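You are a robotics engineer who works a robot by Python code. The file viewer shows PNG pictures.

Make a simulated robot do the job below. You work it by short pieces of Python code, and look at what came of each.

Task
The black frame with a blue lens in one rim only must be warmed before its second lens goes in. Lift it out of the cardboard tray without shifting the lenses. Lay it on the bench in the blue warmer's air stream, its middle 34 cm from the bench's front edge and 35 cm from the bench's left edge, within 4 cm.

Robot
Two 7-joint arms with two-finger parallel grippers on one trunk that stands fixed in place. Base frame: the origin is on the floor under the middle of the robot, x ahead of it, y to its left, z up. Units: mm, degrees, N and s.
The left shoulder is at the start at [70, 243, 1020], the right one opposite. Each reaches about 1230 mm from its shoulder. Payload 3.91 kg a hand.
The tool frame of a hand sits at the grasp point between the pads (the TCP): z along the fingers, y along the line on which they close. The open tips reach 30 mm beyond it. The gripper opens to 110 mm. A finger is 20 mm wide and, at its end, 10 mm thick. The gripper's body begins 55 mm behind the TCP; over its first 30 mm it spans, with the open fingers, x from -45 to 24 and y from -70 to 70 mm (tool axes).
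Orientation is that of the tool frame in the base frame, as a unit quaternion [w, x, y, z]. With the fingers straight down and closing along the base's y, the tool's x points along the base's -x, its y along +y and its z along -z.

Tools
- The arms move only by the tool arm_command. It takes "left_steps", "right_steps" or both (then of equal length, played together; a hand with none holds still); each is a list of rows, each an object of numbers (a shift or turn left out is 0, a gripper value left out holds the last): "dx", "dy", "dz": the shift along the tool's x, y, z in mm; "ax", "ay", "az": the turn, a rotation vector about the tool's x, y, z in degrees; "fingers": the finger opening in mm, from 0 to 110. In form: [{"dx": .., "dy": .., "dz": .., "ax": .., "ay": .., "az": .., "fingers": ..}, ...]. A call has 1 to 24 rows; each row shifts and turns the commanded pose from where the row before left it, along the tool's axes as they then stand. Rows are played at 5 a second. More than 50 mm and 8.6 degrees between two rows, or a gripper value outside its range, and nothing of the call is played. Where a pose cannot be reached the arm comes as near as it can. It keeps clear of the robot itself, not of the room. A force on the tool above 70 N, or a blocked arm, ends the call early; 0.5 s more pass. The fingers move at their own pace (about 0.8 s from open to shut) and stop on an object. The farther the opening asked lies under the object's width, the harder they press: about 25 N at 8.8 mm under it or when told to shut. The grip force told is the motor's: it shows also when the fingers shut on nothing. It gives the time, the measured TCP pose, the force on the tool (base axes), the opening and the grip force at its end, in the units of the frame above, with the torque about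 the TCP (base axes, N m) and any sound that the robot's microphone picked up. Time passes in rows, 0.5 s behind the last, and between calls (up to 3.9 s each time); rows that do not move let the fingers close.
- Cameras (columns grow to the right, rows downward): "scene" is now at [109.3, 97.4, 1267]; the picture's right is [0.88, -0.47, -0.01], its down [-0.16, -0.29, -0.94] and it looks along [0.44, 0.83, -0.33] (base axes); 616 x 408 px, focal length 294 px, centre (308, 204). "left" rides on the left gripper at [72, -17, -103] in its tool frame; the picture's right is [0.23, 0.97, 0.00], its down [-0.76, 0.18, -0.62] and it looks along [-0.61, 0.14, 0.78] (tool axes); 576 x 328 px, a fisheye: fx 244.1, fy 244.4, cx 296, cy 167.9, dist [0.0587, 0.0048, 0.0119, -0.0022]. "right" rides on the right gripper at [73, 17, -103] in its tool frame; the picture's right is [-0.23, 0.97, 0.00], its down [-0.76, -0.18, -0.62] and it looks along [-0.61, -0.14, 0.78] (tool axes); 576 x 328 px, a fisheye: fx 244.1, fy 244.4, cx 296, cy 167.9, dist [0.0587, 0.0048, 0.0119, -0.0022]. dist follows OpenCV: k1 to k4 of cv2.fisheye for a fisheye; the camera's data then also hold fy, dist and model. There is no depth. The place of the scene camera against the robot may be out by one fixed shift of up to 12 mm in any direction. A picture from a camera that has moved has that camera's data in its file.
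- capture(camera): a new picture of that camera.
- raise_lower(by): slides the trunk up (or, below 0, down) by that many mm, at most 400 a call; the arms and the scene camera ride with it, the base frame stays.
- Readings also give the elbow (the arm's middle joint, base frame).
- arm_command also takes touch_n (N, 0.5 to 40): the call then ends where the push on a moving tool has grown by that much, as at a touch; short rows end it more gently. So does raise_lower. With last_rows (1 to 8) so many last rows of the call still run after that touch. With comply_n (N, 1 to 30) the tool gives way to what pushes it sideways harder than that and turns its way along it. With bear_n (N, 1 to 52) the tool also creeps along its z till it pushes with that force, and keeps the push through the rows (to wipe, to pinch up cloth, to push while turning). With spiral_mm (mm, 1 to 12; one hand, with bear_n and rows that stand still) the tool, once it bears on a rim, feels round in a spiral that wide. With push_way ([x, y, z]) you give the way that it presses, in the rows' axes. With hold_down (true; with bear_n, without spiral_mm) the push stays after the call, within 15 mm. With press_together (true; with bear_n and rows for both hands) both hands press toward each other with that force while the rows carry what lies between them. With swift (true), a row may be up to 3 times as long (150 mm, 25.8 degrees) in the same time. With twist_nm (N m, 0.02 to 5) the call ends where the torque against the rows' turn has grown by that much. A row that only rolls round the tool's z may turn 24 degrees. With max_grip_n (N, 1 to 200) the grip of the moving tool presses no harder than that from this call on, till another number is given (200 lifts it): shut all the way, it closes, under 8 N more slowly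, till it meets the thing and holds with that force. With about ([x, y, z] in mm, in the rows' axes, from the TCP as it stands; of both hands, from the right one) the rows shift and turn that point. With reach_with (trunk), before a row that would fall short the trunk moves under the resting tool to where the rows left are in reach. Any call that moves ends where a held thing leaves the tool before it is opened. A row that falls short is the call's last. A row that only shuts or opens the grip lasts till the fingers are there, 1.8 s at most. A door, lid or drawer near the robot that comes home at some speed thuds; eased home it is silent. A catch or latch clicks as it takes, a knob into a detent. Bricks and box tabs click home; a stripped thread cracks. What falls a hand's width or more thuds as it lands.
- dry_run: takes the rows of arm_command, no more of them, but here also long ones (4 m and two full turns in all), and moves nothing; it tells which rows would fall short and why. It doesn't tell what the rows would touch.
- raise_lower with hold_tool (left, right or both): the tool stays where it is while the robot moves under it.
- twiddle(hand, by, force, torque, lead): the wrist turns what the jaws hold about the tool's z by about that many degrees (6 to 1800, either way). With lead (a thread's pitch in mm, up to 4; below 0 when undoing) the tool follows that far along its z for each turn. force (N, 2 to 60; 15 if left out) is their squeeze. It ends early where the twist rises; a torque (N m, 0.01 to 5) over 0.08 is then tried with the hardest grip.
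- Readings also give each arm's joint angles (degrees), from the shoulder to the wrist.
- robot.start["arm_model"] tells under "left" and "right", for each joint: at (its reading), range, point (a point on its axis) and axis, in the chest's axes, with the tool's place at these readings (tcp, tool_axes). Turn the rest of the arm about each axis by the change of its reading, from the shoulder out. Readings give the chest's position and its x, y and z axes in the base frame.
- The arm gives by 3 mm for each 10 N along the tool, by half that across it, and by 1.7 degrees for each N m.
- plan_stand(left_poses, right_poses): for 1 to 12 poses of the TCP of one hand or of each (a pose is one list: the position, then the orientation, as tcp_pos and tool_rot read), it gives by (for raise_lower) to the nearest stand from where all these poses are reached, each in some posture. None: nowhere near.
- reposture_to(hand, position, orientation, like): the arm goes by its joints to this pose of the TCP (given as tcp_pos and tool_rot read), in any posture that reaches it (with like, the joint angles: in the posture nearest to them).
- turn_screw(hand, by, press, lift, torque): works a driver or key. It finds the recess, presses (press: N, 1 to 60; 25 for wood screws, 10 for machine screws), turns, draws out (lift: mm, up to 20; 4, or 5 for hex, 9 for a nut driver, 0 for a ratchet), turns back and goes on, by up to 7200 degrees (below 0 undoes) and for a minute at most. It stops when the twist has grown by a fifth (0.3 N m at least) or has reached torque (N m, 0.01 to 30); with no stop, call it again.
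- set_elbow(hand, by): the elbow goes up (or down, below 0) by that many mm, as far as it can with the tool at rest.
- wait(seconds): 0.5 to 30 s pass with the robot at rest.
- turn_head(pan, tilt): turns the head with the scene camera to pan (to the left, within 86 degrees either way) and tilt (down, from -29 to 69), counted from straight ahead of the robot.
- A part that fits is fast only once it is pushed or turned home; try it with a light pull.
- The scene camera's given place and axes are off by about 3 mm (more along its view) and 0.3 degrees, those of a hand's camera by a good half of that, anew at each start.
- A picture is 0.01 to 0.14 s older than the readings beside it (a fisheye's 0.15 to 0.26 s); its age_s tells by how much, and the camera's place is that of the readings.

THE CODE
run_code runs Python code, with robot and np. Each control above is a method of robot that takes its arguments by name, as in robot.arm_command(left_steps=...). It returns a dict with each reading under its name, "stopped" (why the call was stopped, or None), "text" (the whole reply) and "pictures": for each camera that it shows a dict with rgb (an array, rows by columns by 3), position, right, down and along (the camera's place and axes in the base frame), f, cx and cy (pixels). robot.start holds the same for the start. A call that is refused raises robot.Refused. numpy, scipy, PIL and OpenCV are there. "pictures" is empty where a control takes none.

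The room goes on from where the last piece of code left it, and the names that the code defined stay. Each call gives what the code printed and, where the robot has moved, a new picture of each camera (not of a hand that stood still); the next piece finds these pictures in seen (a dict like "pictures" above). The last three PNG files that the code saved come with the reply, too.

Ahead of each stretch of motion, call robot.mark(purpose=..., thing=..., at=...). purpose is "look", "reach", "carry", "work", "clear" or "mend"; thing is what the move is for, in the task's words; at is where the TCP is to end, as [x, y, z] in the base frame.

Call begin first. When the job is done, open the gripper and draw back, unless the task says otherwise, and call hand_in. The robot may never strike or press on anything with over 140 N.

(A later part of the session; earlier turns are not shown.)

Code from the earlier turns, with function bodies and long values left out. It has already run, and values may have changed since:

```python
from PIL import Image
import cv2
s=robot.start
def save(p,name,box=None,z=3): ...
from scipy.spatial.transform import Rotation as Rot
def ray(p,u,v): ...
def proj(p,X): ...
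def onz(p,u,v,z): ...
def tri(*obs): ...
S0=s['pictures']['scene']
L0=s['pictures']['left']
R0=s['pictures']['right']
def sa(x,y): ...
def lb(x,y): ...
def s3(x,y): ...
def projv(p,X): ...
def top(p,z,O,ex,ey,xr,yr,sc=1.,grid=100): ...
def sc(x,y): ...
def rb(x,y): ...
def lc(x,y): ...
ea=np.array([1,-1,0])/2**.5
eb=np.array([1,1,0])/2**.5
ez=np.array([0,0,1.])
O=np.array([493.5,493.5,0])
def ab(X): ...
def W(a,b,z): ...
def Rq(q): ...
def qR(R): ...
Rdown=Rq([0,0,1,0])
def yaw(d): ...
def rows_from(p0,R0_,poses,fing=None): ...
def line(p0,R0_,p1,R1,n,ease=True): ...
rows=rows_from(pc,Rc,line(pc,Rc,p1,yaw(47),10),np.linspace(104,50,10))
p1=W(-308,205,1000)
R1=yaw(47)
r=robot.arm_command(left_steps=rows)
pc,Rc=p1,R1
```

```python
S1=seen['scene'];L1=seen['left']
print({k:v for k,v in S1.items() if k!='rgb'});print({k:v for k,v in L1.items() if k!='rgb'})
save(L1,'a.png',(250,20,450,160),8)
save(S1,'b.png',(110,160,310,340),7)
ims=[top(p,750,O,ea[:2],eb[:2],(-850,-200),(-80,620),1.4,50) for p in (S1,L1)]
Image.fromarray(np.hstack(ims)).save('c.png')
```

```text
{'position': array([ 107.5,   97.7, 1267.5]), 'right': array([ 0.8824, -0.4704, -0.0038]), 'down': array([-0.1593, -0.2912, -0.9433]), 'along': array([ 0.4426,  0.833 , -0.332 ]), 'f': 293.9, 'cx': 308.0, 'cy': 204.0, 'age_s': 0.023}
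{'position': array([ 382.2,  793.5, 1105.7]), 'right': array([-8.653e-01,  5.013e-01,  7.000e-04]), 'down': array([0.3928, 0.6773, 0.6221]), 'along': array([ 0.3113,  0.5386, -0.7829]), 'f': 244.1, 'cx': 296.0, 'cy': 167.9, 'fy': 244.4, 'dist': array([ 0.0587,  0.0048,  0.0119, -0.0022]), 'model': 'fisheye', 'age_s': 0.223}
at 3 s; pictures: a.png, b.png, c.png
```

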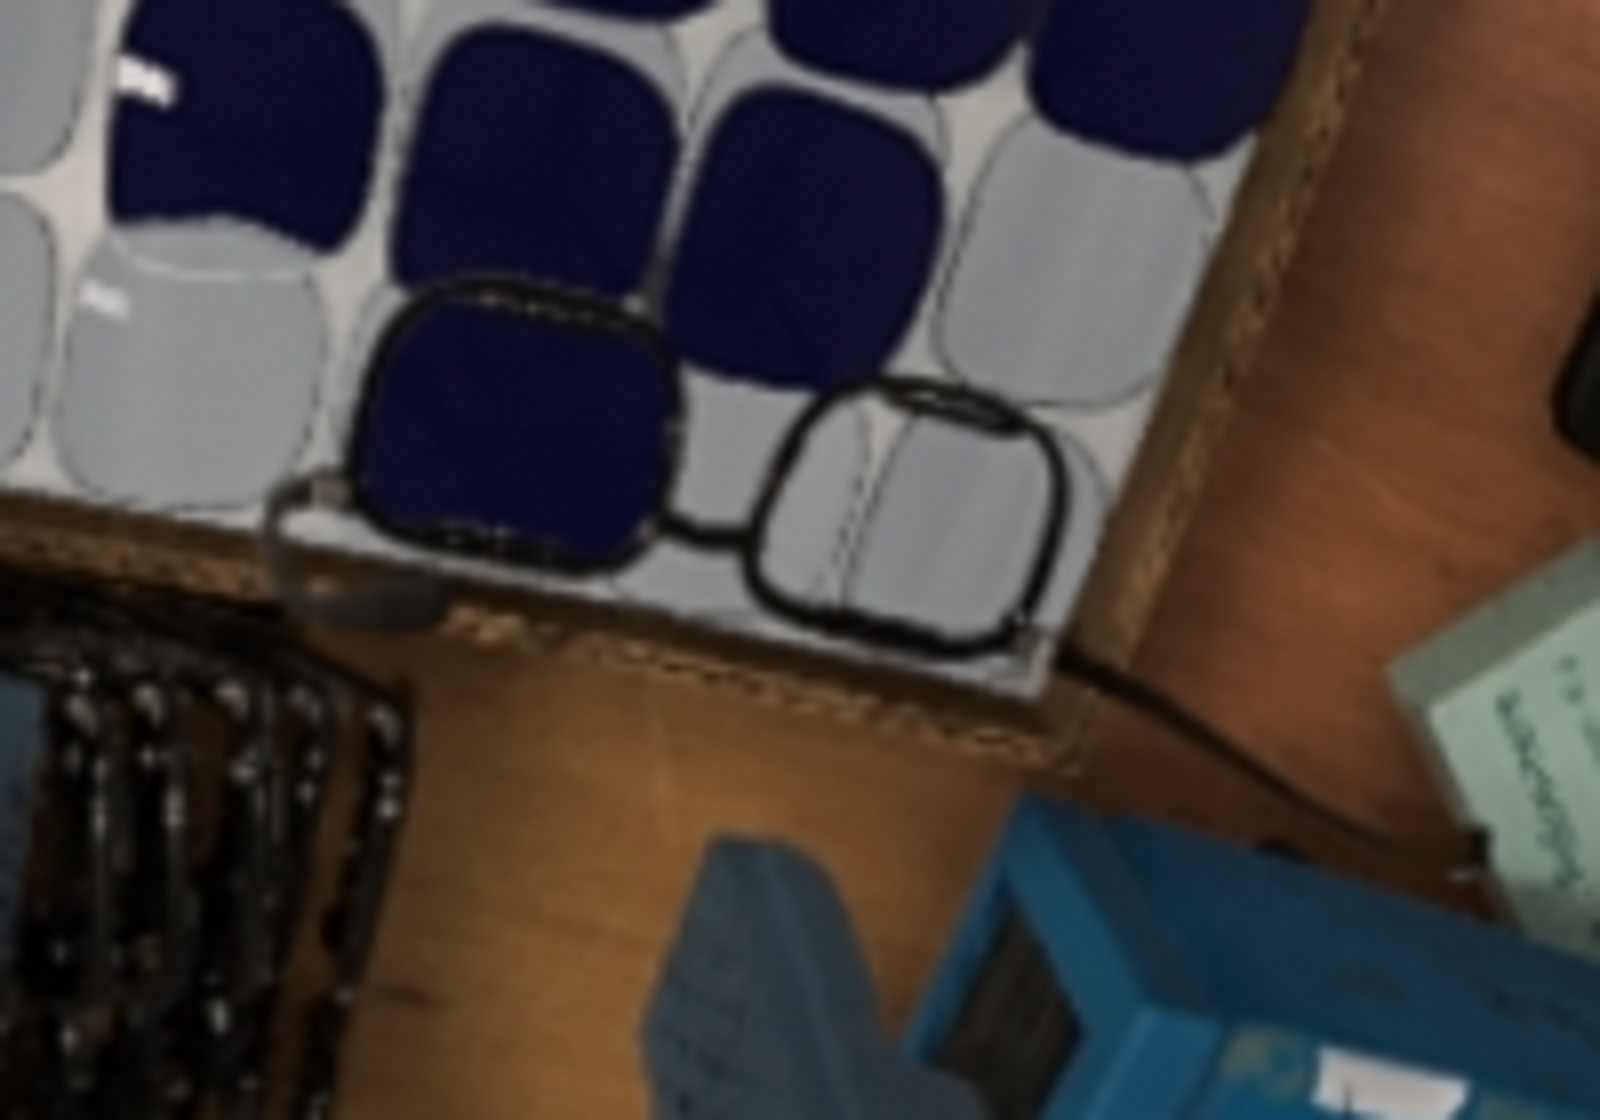

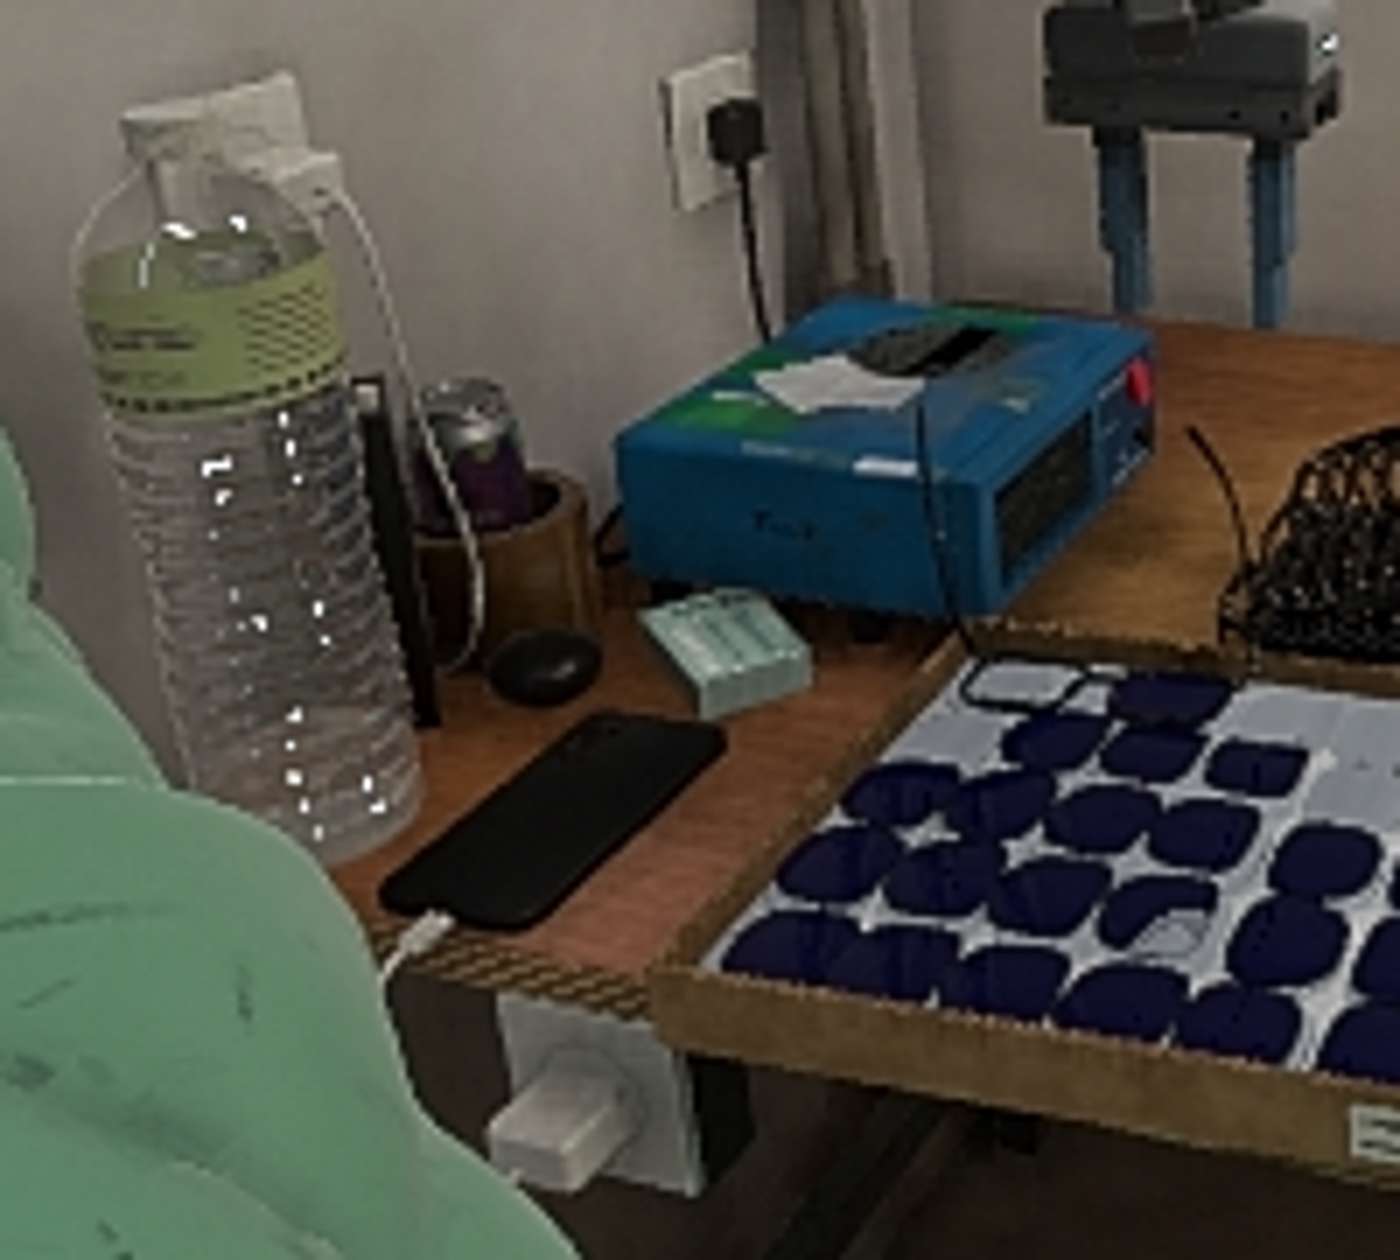

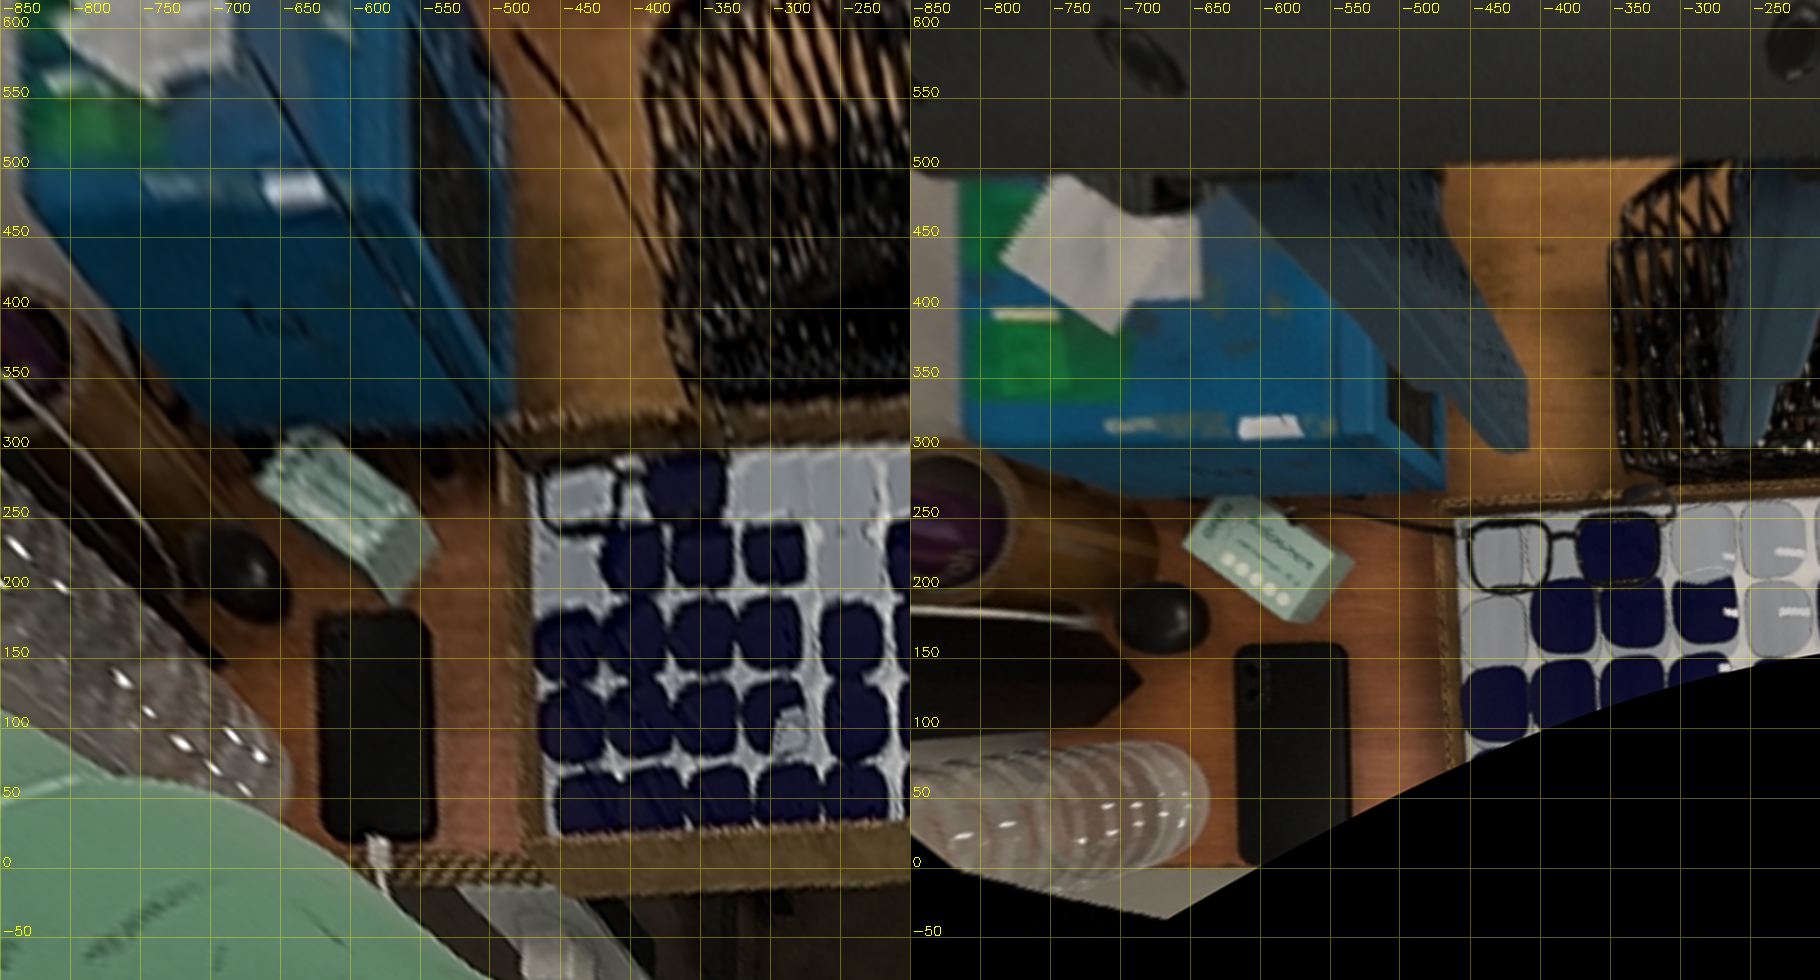

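```python
from scipy.optimize import least_squares
def l1(x,y): return (L1,250+x/8-.5,20+y/8-.5)
def s1(x,y): return (S1,110+x/7-.5,160+y/7-.5)
prs=dict(hinge=(lc(338,243),l1(330,492)),tip=(lc(932,148),l1(440,595)),bridge=(lc(595,72),l1(705,537)),traycorner=(lc(975,30),l1(1075,770)),wc=(lc(945,92),l1(1025,793)),mark=(lc(738,912),l1(400,997)),lens=(lb(1314,76),l1(192,365)))
for k,v in prs.items():
    X,e=tri(*v);print(k,ab(X),e,(proj(S1,X)+.5-[110,160])*7)
print('Ltip',ab(tri(l1(1485,848),s1(921,408))[0]),tri(l1(1485,848),s1(921,408))[1])
# finger tips in scene
for sg in (1,-1):
    X=np.array(r['left_tcp_pos'])+Rq(r['left_tool_rot']).apply([10,sg*30,30]); print((proj(S1,X)+.5-[110,160])*7, [proj(L1,np.array(r['left_tcp_pos'])+Rq(r['left_tool_rot']).apply([xx,sg*25,30])).round(1) for xx in (10,-10)])
save(S1,'a.png',(232,205,302,270),16)
save(L1,'b.png',(480,10,576,130),10)
save(L1,'c.png',(190,70,410,220),7)
```

```text
hinge [-312.   239.4  777.5] [np.float64(0.3), np.float64(0.3)] [1235.21523203  695.34378099]
tip [-315.5  200.5  923.6] [np.float64(0.6), np.float64(0.6)] [1185.19319688  438.16469046]
bridge [-379.4  232.6  768.8] [np.float64(0.1), np.float64(0.1)] [1098.1887515   697.87481029]
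traycorner [-459.7  250.1  782.2] [np.float64(0.5), np.float64(0.5)] [962.28107284 633.01428818]
wc [-455.   260.7  776.6] [np.float64(0.5), np.float64(0.5)] [981.72495626 634.53001967]
mark [-330.8  326.4  844.4] [np.float64(28.1), np.float64(28.1)] [1258.65577703  486.89947282]
lens [-283.7  226.1  768.2] [np.float64(0.1), np.float64(0.1)] [1282.85329683  736.03731009]
Ltip [-436.6  191.5  926.8] [np.float64(0.4), np.float64(0.4)]
[1122.31629944  335.37527263] [array([338.5, 120.2]), array([328.9, 146.2])]
[1257.2801277  347.4518966] [array([258.7, 103.3]), array([254.1, 131.5])]
at 3 s; pictures: a.png, b.png, c.png
```

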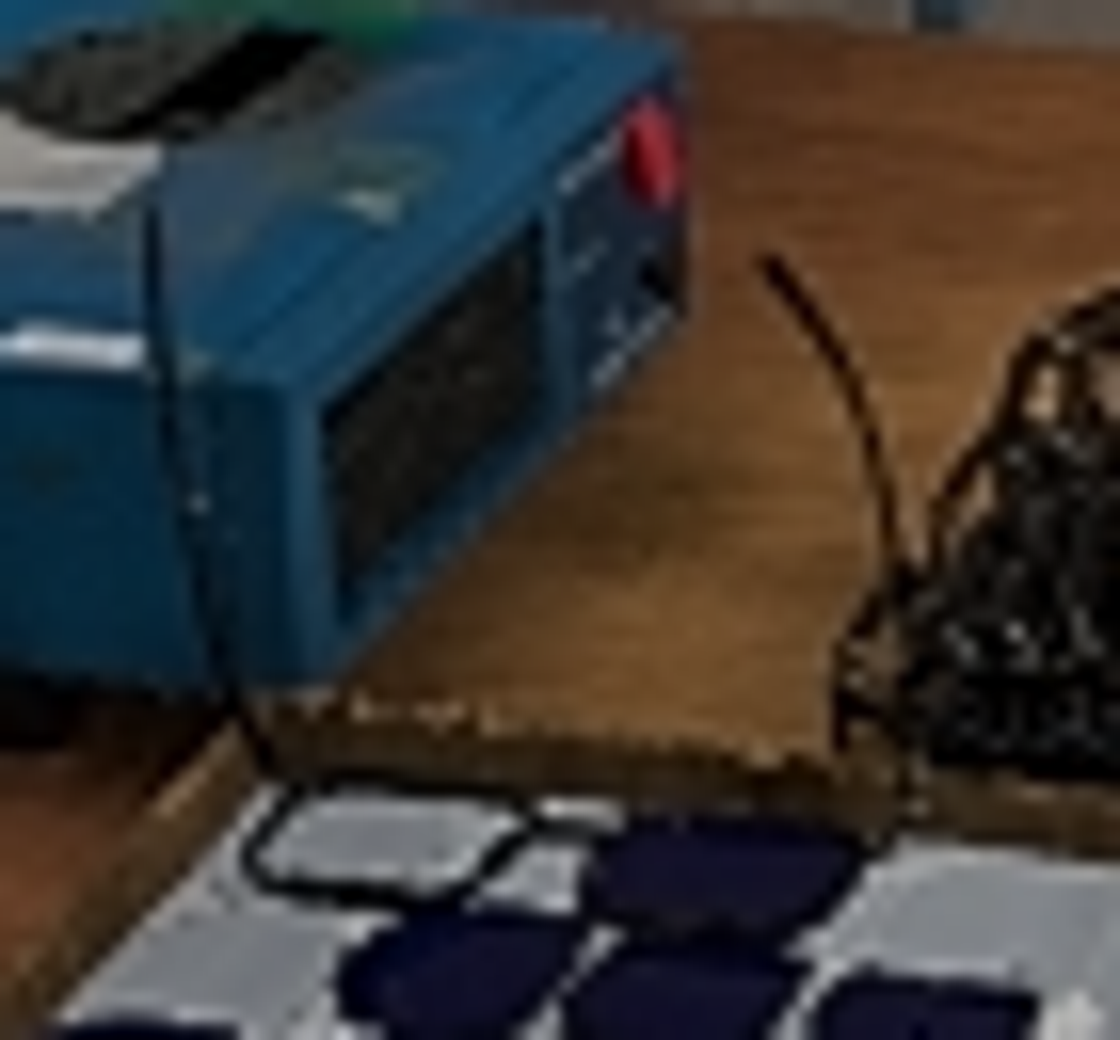

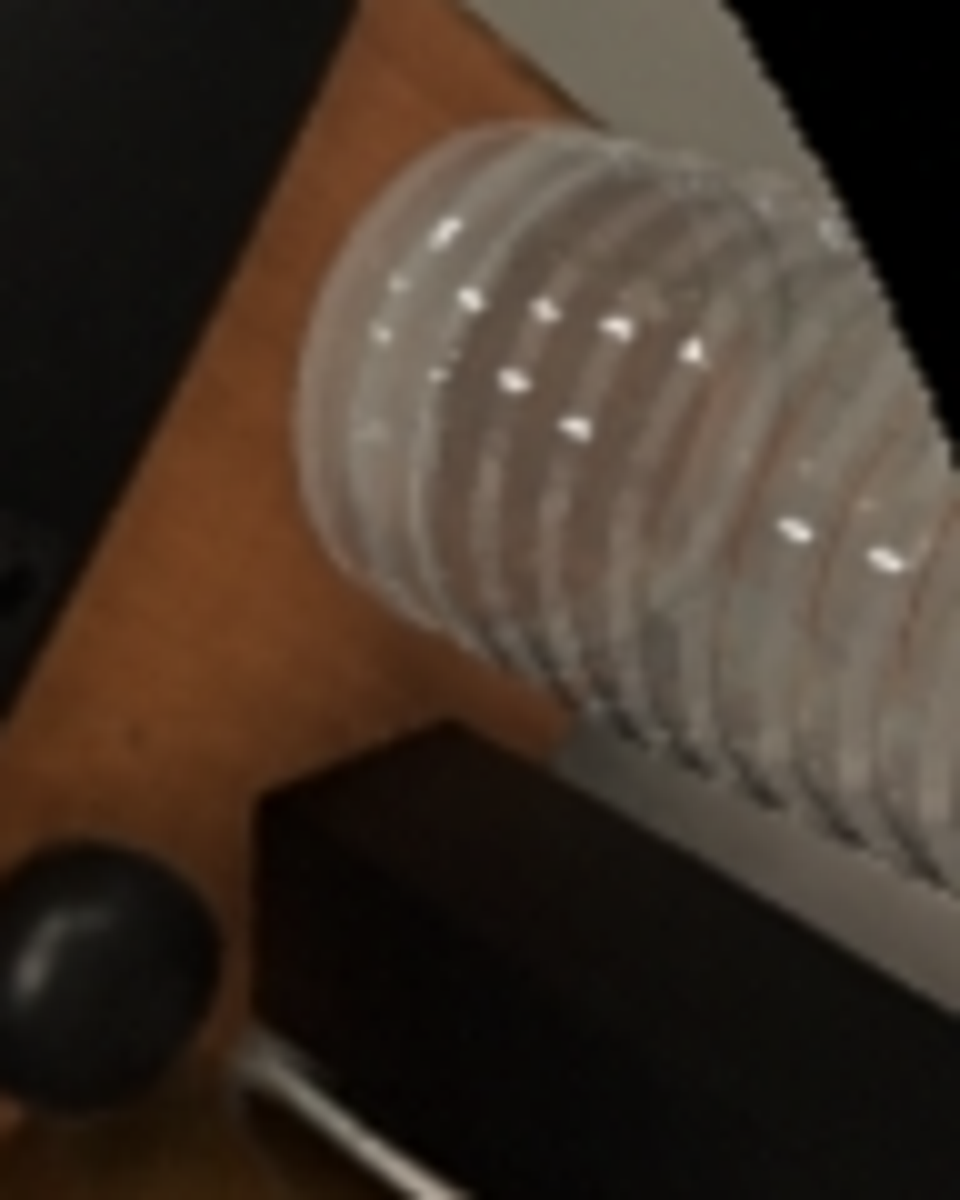

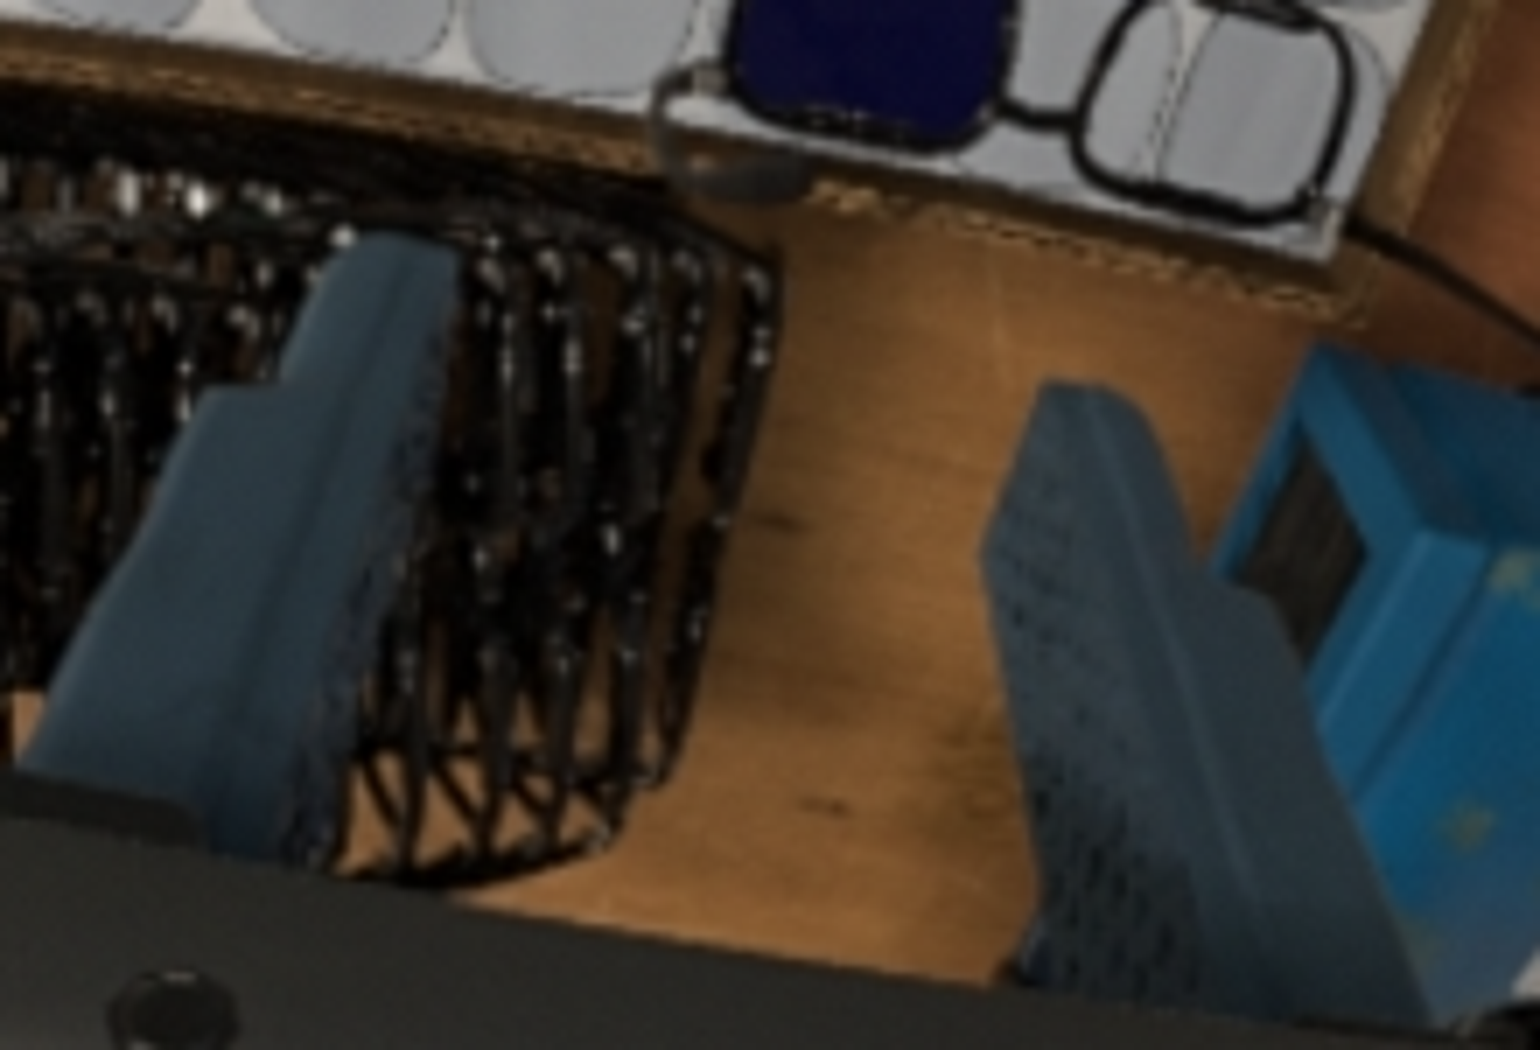

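```python
def l1c(x,y): return (L1,190+x/7-.5,70+y/7-.5)
def s1z(x,y): return (232+x/16-.5,205+y/16-.5)
X,e=tri(lc(738,912),l1c(825,805));print('mark',ab(X),e)
X,e=tri(lc(515,388),l1c(757,278));print('heap near top',ab(X),e)
X,e=tri(lc(680,1022),l1c(600,840));print('heap far top',ab(X),e)
for z in (742,746,750):
    print(z,'left edge',ab(onz(L1,480+56.3-.5,10+73.5-.5,z)),'front',ab(onz(L1,480+52-.5,10+6.2-.5,z)),'mark',ab(onz(*lc(738,912),z)),ab(onz(*l1c(825,805),z)))
# scene shift
pts=[(tri(*prs['hinge'])[0],s1z(880,840)),(tri(*prs['tip'])[0],s1z(765,258)),(tri(*prs['bridge'])[0],s1z(570,830)),(tri(*prs['wc'])[0],s1z(322,688)),(tri(*prs['traycorner'])[0],s1z(245,705))]
def shifted(d):
    p=dict(S1);p['position']=S1['position']+d;return p
f=least_squares(lambda d:np.r_[np.concatenate([proj(shifted(d),X)-uv for X,uv in pts]),d/20],np.zeros(3));print(f.x,f.fun.round(1))
S1c=shifted(f.x)
obsS=[s1z(*q) for q in [(765,258),(800,305),(838,355),(868,430),(890,520),(903,610),(912,700),(912,790)]]
obs0=[lc(*q)[1:] for q in [(380,268),(450,274),(550,270),(650,260),(750,230),(830,192),(932,148)]]
obs1=[l1(*q)[1:] for q in [(288,500),(272,540),(282,590),(320,612),(370,610),(440,595)]]
ts=np.linspace(0,1,300)
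def curve(x,t=ts):
    z=780+t*(x[0]-780)
    return O+np.polyval(x[1:5],t)[:,None]*ea+np.polyval(x[5:9],t)[:,None]*eb+z[:,None]*ez
def res(x):
    C=curve(x);out=[]
    for p,ob in ((S1c,obsS),(L0,obs0),(L1,obs1)):
        u,v=projv(p,C);P=np.stack([u,v],1).astype(float)
        P=np.array([proj(p,c) for c in C[::5]]+[proj(p,C[-1])])
        for q in ob:
            d=P[1:]-P[:-1];t=np.clip(((q-P[:-1])*d).sum(1)/(d*d).sum(1),0,1);out.append(np.min(np.linalg.norm(P[:-1]+d*t[:,None]-q,axis=1)))
    out+=list(proj(S1c,C[-1])-obsS[0])+list(proj(L0,C[-1])-obs0[-1])+list(proj(L1,C[-1])-obs1[-1])
    out+=[(x[4]+308)/2,(x[8]-239.5)/1.5]
    return out
f=least_squares(res,[923,0,-30,22,-308,-20,-19,0,239.5]);print(np.round(f.fun,1))
xc=f.x
for c in curve(xc,np.linspace(0,1,15)): print(ab(c))
for nm,q,z in (('hL',(1022,632),777),('hR',(330,492),777),('botR',(540,285),771),('botL',(950,385),771),('topR',(510,565),771),('topL',(890,645),771)): print(nm,ab(onz(*l1(*q),z)))
```

```text
mark [-395.3  438.5  753.2] [np.float64(0.2), np.float64(0.2)]
heap near top [-330.1  271.   795.5] [np.float64(0.1), np.float64(0.1)]
heap far top [-327.5  396.4  826.2] [np.float64(1.5), np.float64(1.5)]
742 left edge [-760.8   90.2  742. ] front [-662.    -1.6  742. ] mark [-403.6  448.5  742. ] [-398.6  448.   742. ]
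746 left edge [-755.7   90.7  746. ] front [-6.579e+02 -1.000e-01  7.460e+02] mark [-400.7  445.   746. ] [-397.4  444.5  746. ]
750 left edge [-750.5   91.2  750. ] front [-653.8    1.4  750. ] mark [-397.8  441.6  750. ] [-396.2  441.1  750. ]
[-5.68849141 -8.40574393 -2.14882179] [-0.  -0.3  0.1 -0.5 -0.1  0.7 -1.1  0.7  1.  -0.6 -0.3 -0.4 -0.1]
[ 0.3  0.3  0.2  0.1  0.1  0.   0.3  0.5  0.3  0.   0.7  0.3  0.4  0.7
  0.7  0.1  0.3  0.6  0.8  0.1  0.4  0.1 -0.4 -0.3 -0.7 -0.1  0.4  0.3
  0.1]
[-307.3  239.7  780. ]
[-305.6  237.6  790.2]
[-304.1  235.8  800.5]
[-303.   234.2  810.7]
[-302.2  232.7  820.9]
[-301.7  231.1  831.2]
[-301.7  229.5  841.4]
[-302.   227.6  851.6]
[-302.7  225.4  861.9]
[-303.8  222.9  872.1]
[-305.3  219.8  882.3]
[-307.2  216.1  892.6]
[-309.6  211.7  902.8]
[-312.4  206.5  913. ]
[-315.7  200.4  923.3]
hL [-440.1  229.7  777. ]
hR [-312.   239.9  777. ]
botR [-337.1  196.7  771. ]
botL [-411.  192.  771.]
topR [-346.8  246.8  771. ]
topL [-419.4  241.6  771. ]
at 3 s; pictures: none, as the robot has not moved
```

```python
Rg=yaw(49.5)*Rot.from_euler('x',6,degrees=True)
zt=Rg.apply([0,0,1]);print('tool z in a,b',zt@ea,zt@eb)
assert zt@ea>0
pg=W(-304.8,231,876)
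p2=pg-zt*16
def bez(P,R0_,R1_,n,rfun=None):
    from math import comb
    P=np.array(P);m=len(P)-1;rv=(R1_*R0_.inv()).as_rotvec();out=[]
    for i in range(1,n+1):
        t=i/n;t=t*t*(3-2*t)
        p=sum(comb(m,k)*t**k*(1-t)**(m-k)*P[k] for k in range(m+1))
        out.append((p,Rot.from_rotvec(rv*(rfun(t) if rfun else t))*R0_))
    return out
poses=bez([pc,pg-zt*80,p2],Rc,Rg,7)
robot.mark(purpose='reach',thing='black frame with one blue lens',at=[float(v) for v in pg])
r=robot.arm_command(left_steps=rows_from(pc,Rc,poses,[46,42,38,34,34,34,34]))
pc,Rc=poses[-1]
print(r['text'],ab(r['left_tcp_pos']),ab(pc))
```

```text
tool z in a,b 0.10420623690001031 0.008201208705801346
t: 5.3
left_tcp_pos: [438.6, 873.3, 893.2]
left_tool_rot: [0.021, -0.419, 0.906, -0.048]
left_ft_force: [-0.5, -0.8, -0.6]
left_wrist_torque: [0.04, 0.0, 0.02]
left_opening: 34.2
left_grasp_force: 0.1
left_joint angles: [44.1, 115.3, -56.3, 99.4, 111.1, -74.4, 36.7]
left_elbow: [-59.7, 745.3, 1178.1]
right_tcp_pos: [733.9, 6.9, 1064.1]
right_tool_rot: [-0.001, 0.0, 1.0, -0.001]
right_ft_force: [0.5, 0.2, 0.3]
right_wrist_torque: [0.0, 0.02, -0.01]
right_opening: 110.2
right_grasp_force: 0.1
right_joint angles: [90.6, 23.1, -64.4, 97.9, 94.2, -115.3, 75.7]
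right_elbow: [579.7, -422.8, 1042.3]
left joints allow a turn about the tool's z of: [210.0, -170.0]
trunk travel left (down, up): [-465.0, 475.0]
chest position: [6.1, 4.3, 1019.3]
chest axes: [[1.0, 0.0, -0.0068], [0.0, 1.0, -0.0045], [0.0068, 0.0045, 1.0]]
head pan, tilt: [61.9, 19.0] [-307.4  229.7  893.2] [-306.5  230.9  891.9]
at 5 s; pictures: scene, left
```

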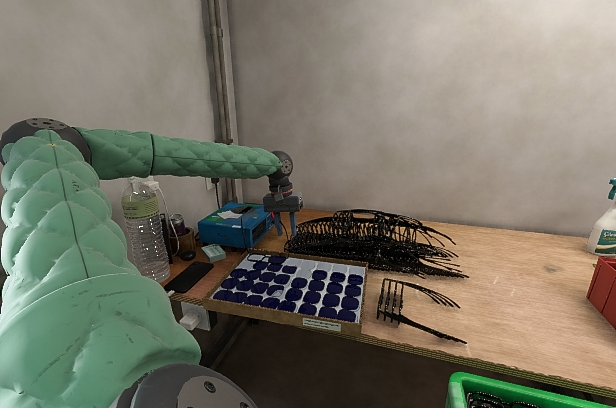

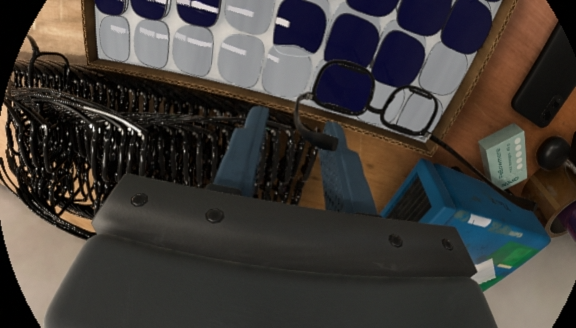

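```python
S2=seen['scene'];L2=seen['left'];r2=r
def over(p,name,box,z,pts):
    im=np.array(Image.fromarray(p['rgb']).crop(box).resize(((box[2]-box[0])*z,(box[3]-box[1])*z),Image.BICUBIC))
    im=(255*(im/255.)**.7).astype(np.uint8)
    for X in pts:
        q=(proj(p,X)+.5-box[:2])*z; cv2.circle(im,(int(q[0]),int(q[1])),3,(255,0,0),-1)
    Image.fromarray(im).save(name)
tips=[np.array(r['left_tcp_pos'])+Rq(r['left_tool_rot']).apply([xx,sg*17.1,30]) for xx in (10,-10) for sg in (1,-1)]
over(L2,'a.png',(230,45,380,175),9,list(curve(xc,np.linspace(0,1,15)))+tips)
over(L2,'b.png',(360,60,576,260),6,[])
```

```text
at 5 s; pictures: a.png, b.png
```

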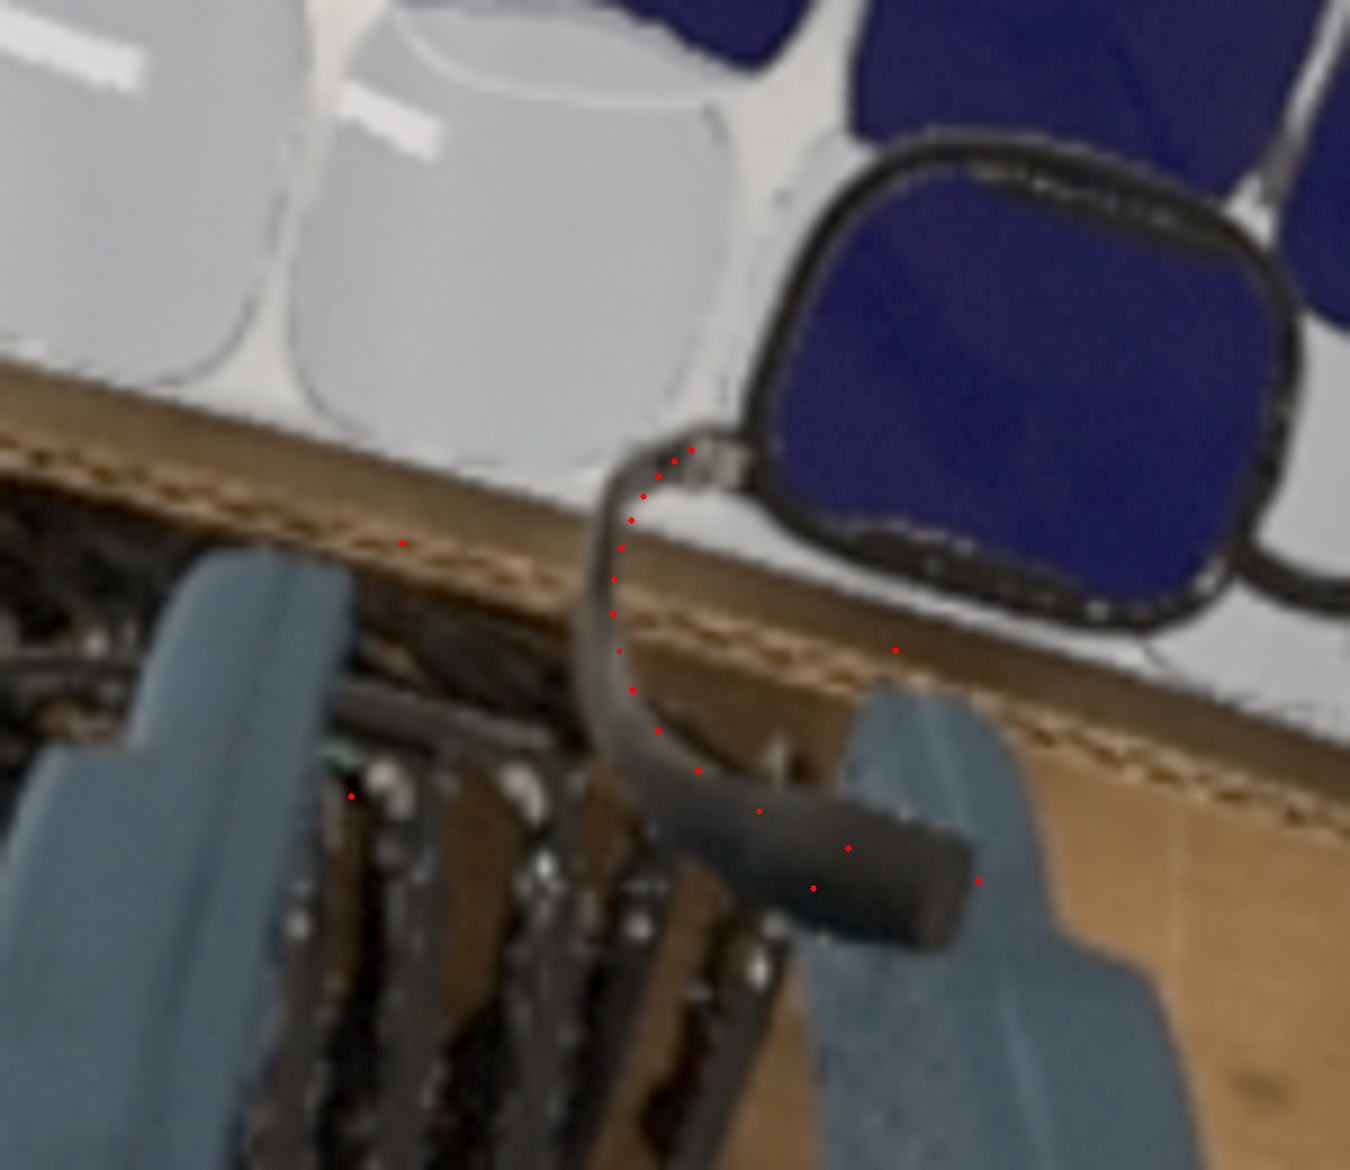

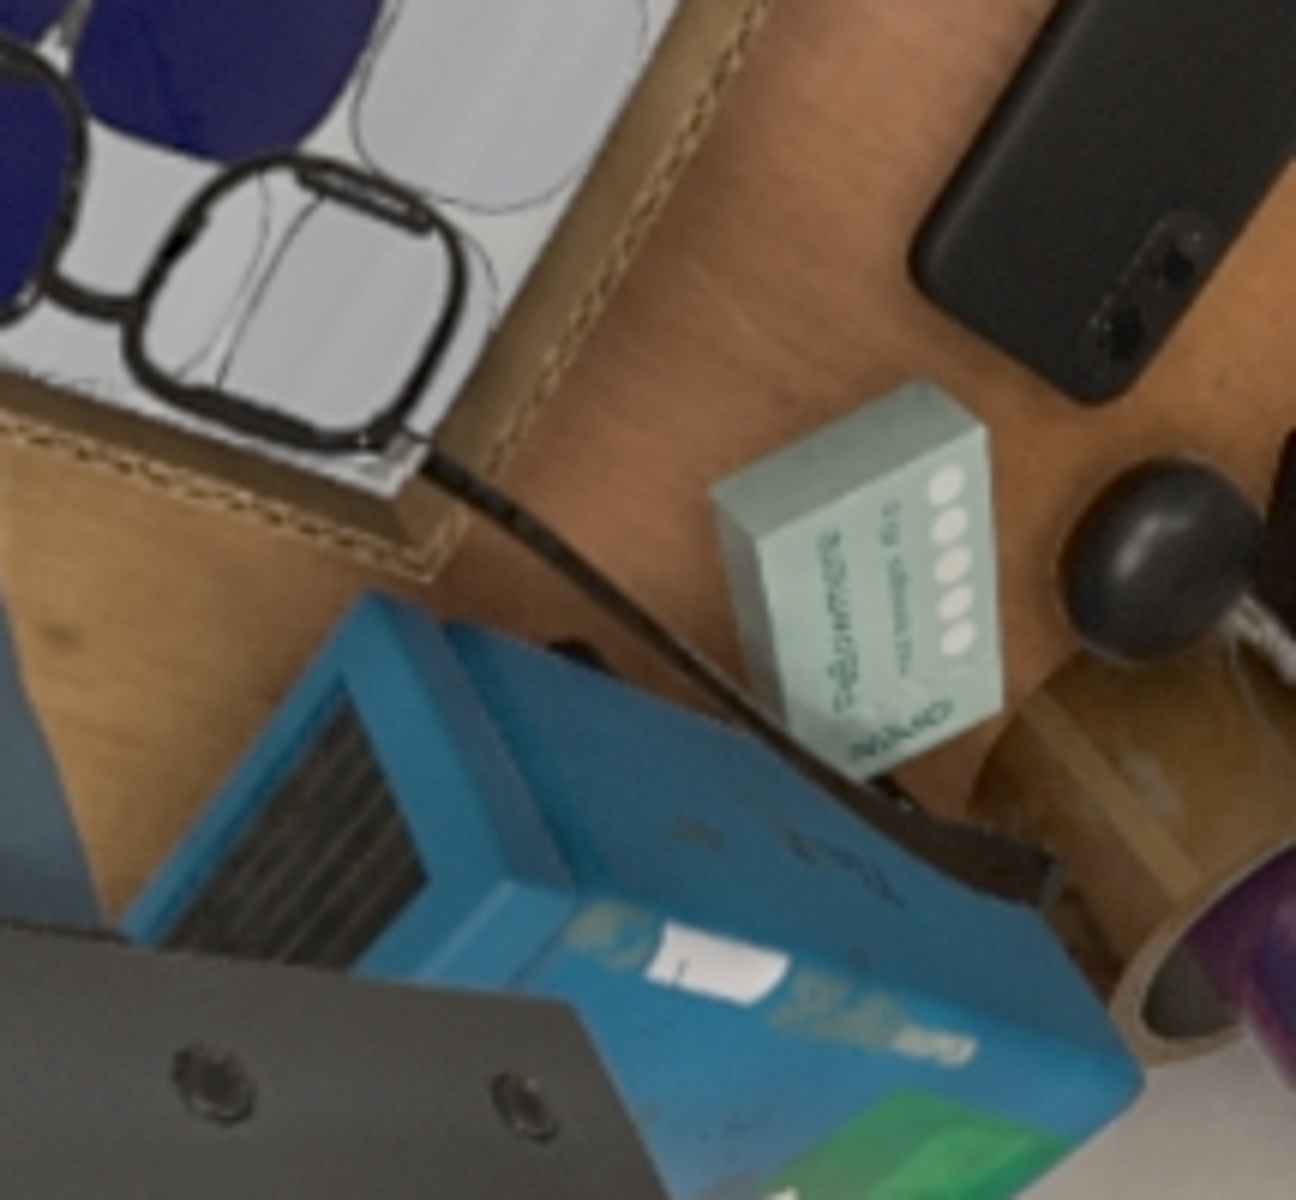

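```python
poses=[(pc+zt*9,Rg),(pc+zt*17,Rg),(pc+zt*17,Rg)]
rows=rows_from(pc,Rc,poses,[26,18,0])
rows[-1]={'fingers':0}
r=robot.arm_command(left_steps=rows,max_grip_n=20)
pc,Rc=poses[-1]
print(r['text'],ab(r['left_tcp_pos']),ab(pc))
r3=r
```

```text
t: 7.0
left_tcp_pos: [440.4, 873.0, 876.0]
left_tool_rot: [0.021, -0.419, 0.906, -0.045]
left_ft_force: [0.4, 1.0, 0.7]
left_wrist_torque: [0.0, -0.01, 0.03]
left_opening: 2.4
left_grasp_force: 24.7
left_joint angles: [43.8, 114.7, -57.5, 99.7, 110.5, -72.8, 37.0]
left_elbow: [-50.8, 747.2, 1176.7]
right_tcp_pos: [733.8, 7.0, 1064.2]
right_tool_rot: [-0.001, 0.0, 1.0, -0.001]
right_ft_force: [-0.3, 0.1, -0.4]
right_wrist_torque: [-0.02, 0.01, -0.02]
right_opening: 110.2
right_grasp_force: 0.1
right_joint angles: [90.6, 23.1, -64.4, 97.9, 94.2, -115.3, 75.7]
right_elbow: [579.7, -422.8, 1042.3]
left joints allow a turn about the tool's z of: [210.0, -170.0]
trunk travel left (down, up): [-465.0, 475.0]
chest position: [6.1, 4.3, 1019.3]
chest axes: [[1.0, 0.0, -0.0068], [0.0, 1.0, -0.0045], [0.0068, 0.0045, 1.0]]
head pan, tilt: [61.9, 19.0] [-305.9  230.8  876. ] [-304.7  231.   875. ]
at 7 s; pictures: scene, left
```

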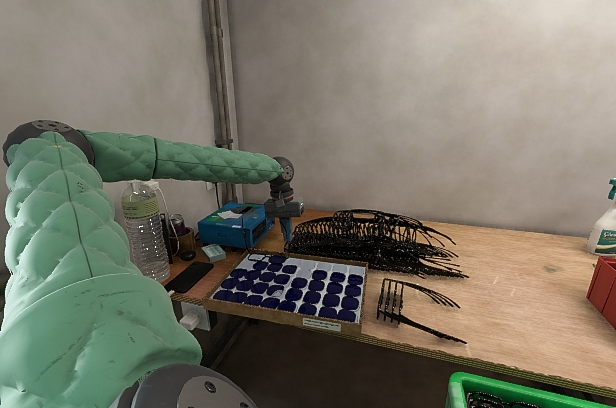

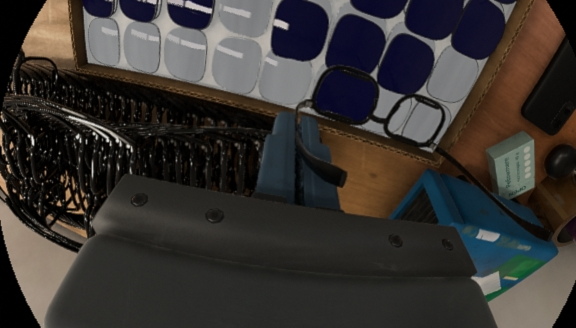

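```python
S3=seen['scene'];L3=seen['left']
pgc=pc.copy()
robot.mark(purpose='carry',thing='black frame with one blue lens',at=[float(v) for v in W(-408,414,857)])
poses=[(pc+ez*h,Rc) for h in (3,10,24,44,64,79,85)]
r=robot.arm_command(left_steps=rows_from(pc,Rc,poses))
pc,Rc=poses[-1]
print(r['text'],ab(r['left_tcp_pos']),ab(pc))
```

```text
t: 8.7
left_tcp_pos: [440.8, 871.3, 959.6]
left_tool_rot: [0.021, -0.42, 0.906, -0.046]
left_ft_force: [0.1, 0.0, -0.1]
left_wrist_torque: [0.0, 0.0, 0.01]
left_opening: 2.4
left_grasp_force: 25.2
left_joint angles: [44.1, 116.3, -50.0, 98.1, 112.6, -80.9, 37.0]
left_elbow: [-61.3, 740.0, 1188.4]
right_tcp_pos: [733.9, 7.1, 1064.1]
right_tool_rot: [-0.001, 0.0, 1.0, -0.001]
right_ft_force: [0.4, 0.1, 0.5]
right_wrist_torque: [-0.02, -0.01, -0.04]
right_opening: 110.2
right_grasp_force: 0.0
right_joint angles: [90.6, 23.1, -64.5, 97.8, 94.1, -115.3, 75.7]
right_elbow: [579.7, -422.8, 1042.3]
left joints allow a turn about the tool's z of: [210.0, -170.0]
trunk travel left (down, up): [-465.0, 475.0]
chest position: [6.1, 4.2, 1019.3]
chest axes: [[1.0, 0.0, -0.0068], [0.0, 1.0, -0.0045], [0.0068, 0.0045, 1.0]]
head pan, tilt: [61.9, 19.0] [-304.4  229.9  959.6] [-304.7  231.   960. ]
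at 9 s; pictures: scene, left
```

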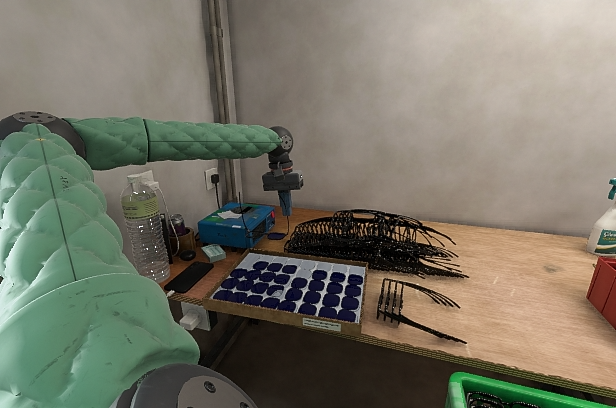

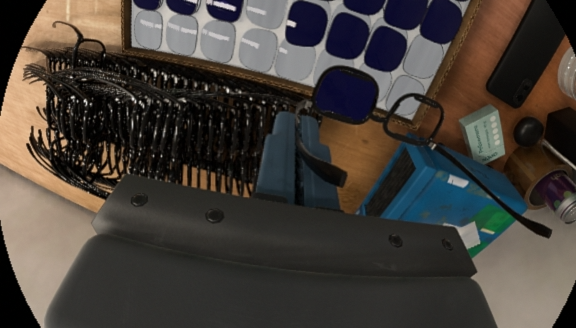

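```python
S4=seen['scene'];L4=seen['left'];r4=r
over(L3,'a.png',(270,50,570,260),5,[])
over(L4,'b.png',(270,50,570,260),5,[])
over(S4,'c.png',(215,170,325,290),10,[])
```

```text
at 9 s; pictures: a.png, b.png, c.png
```

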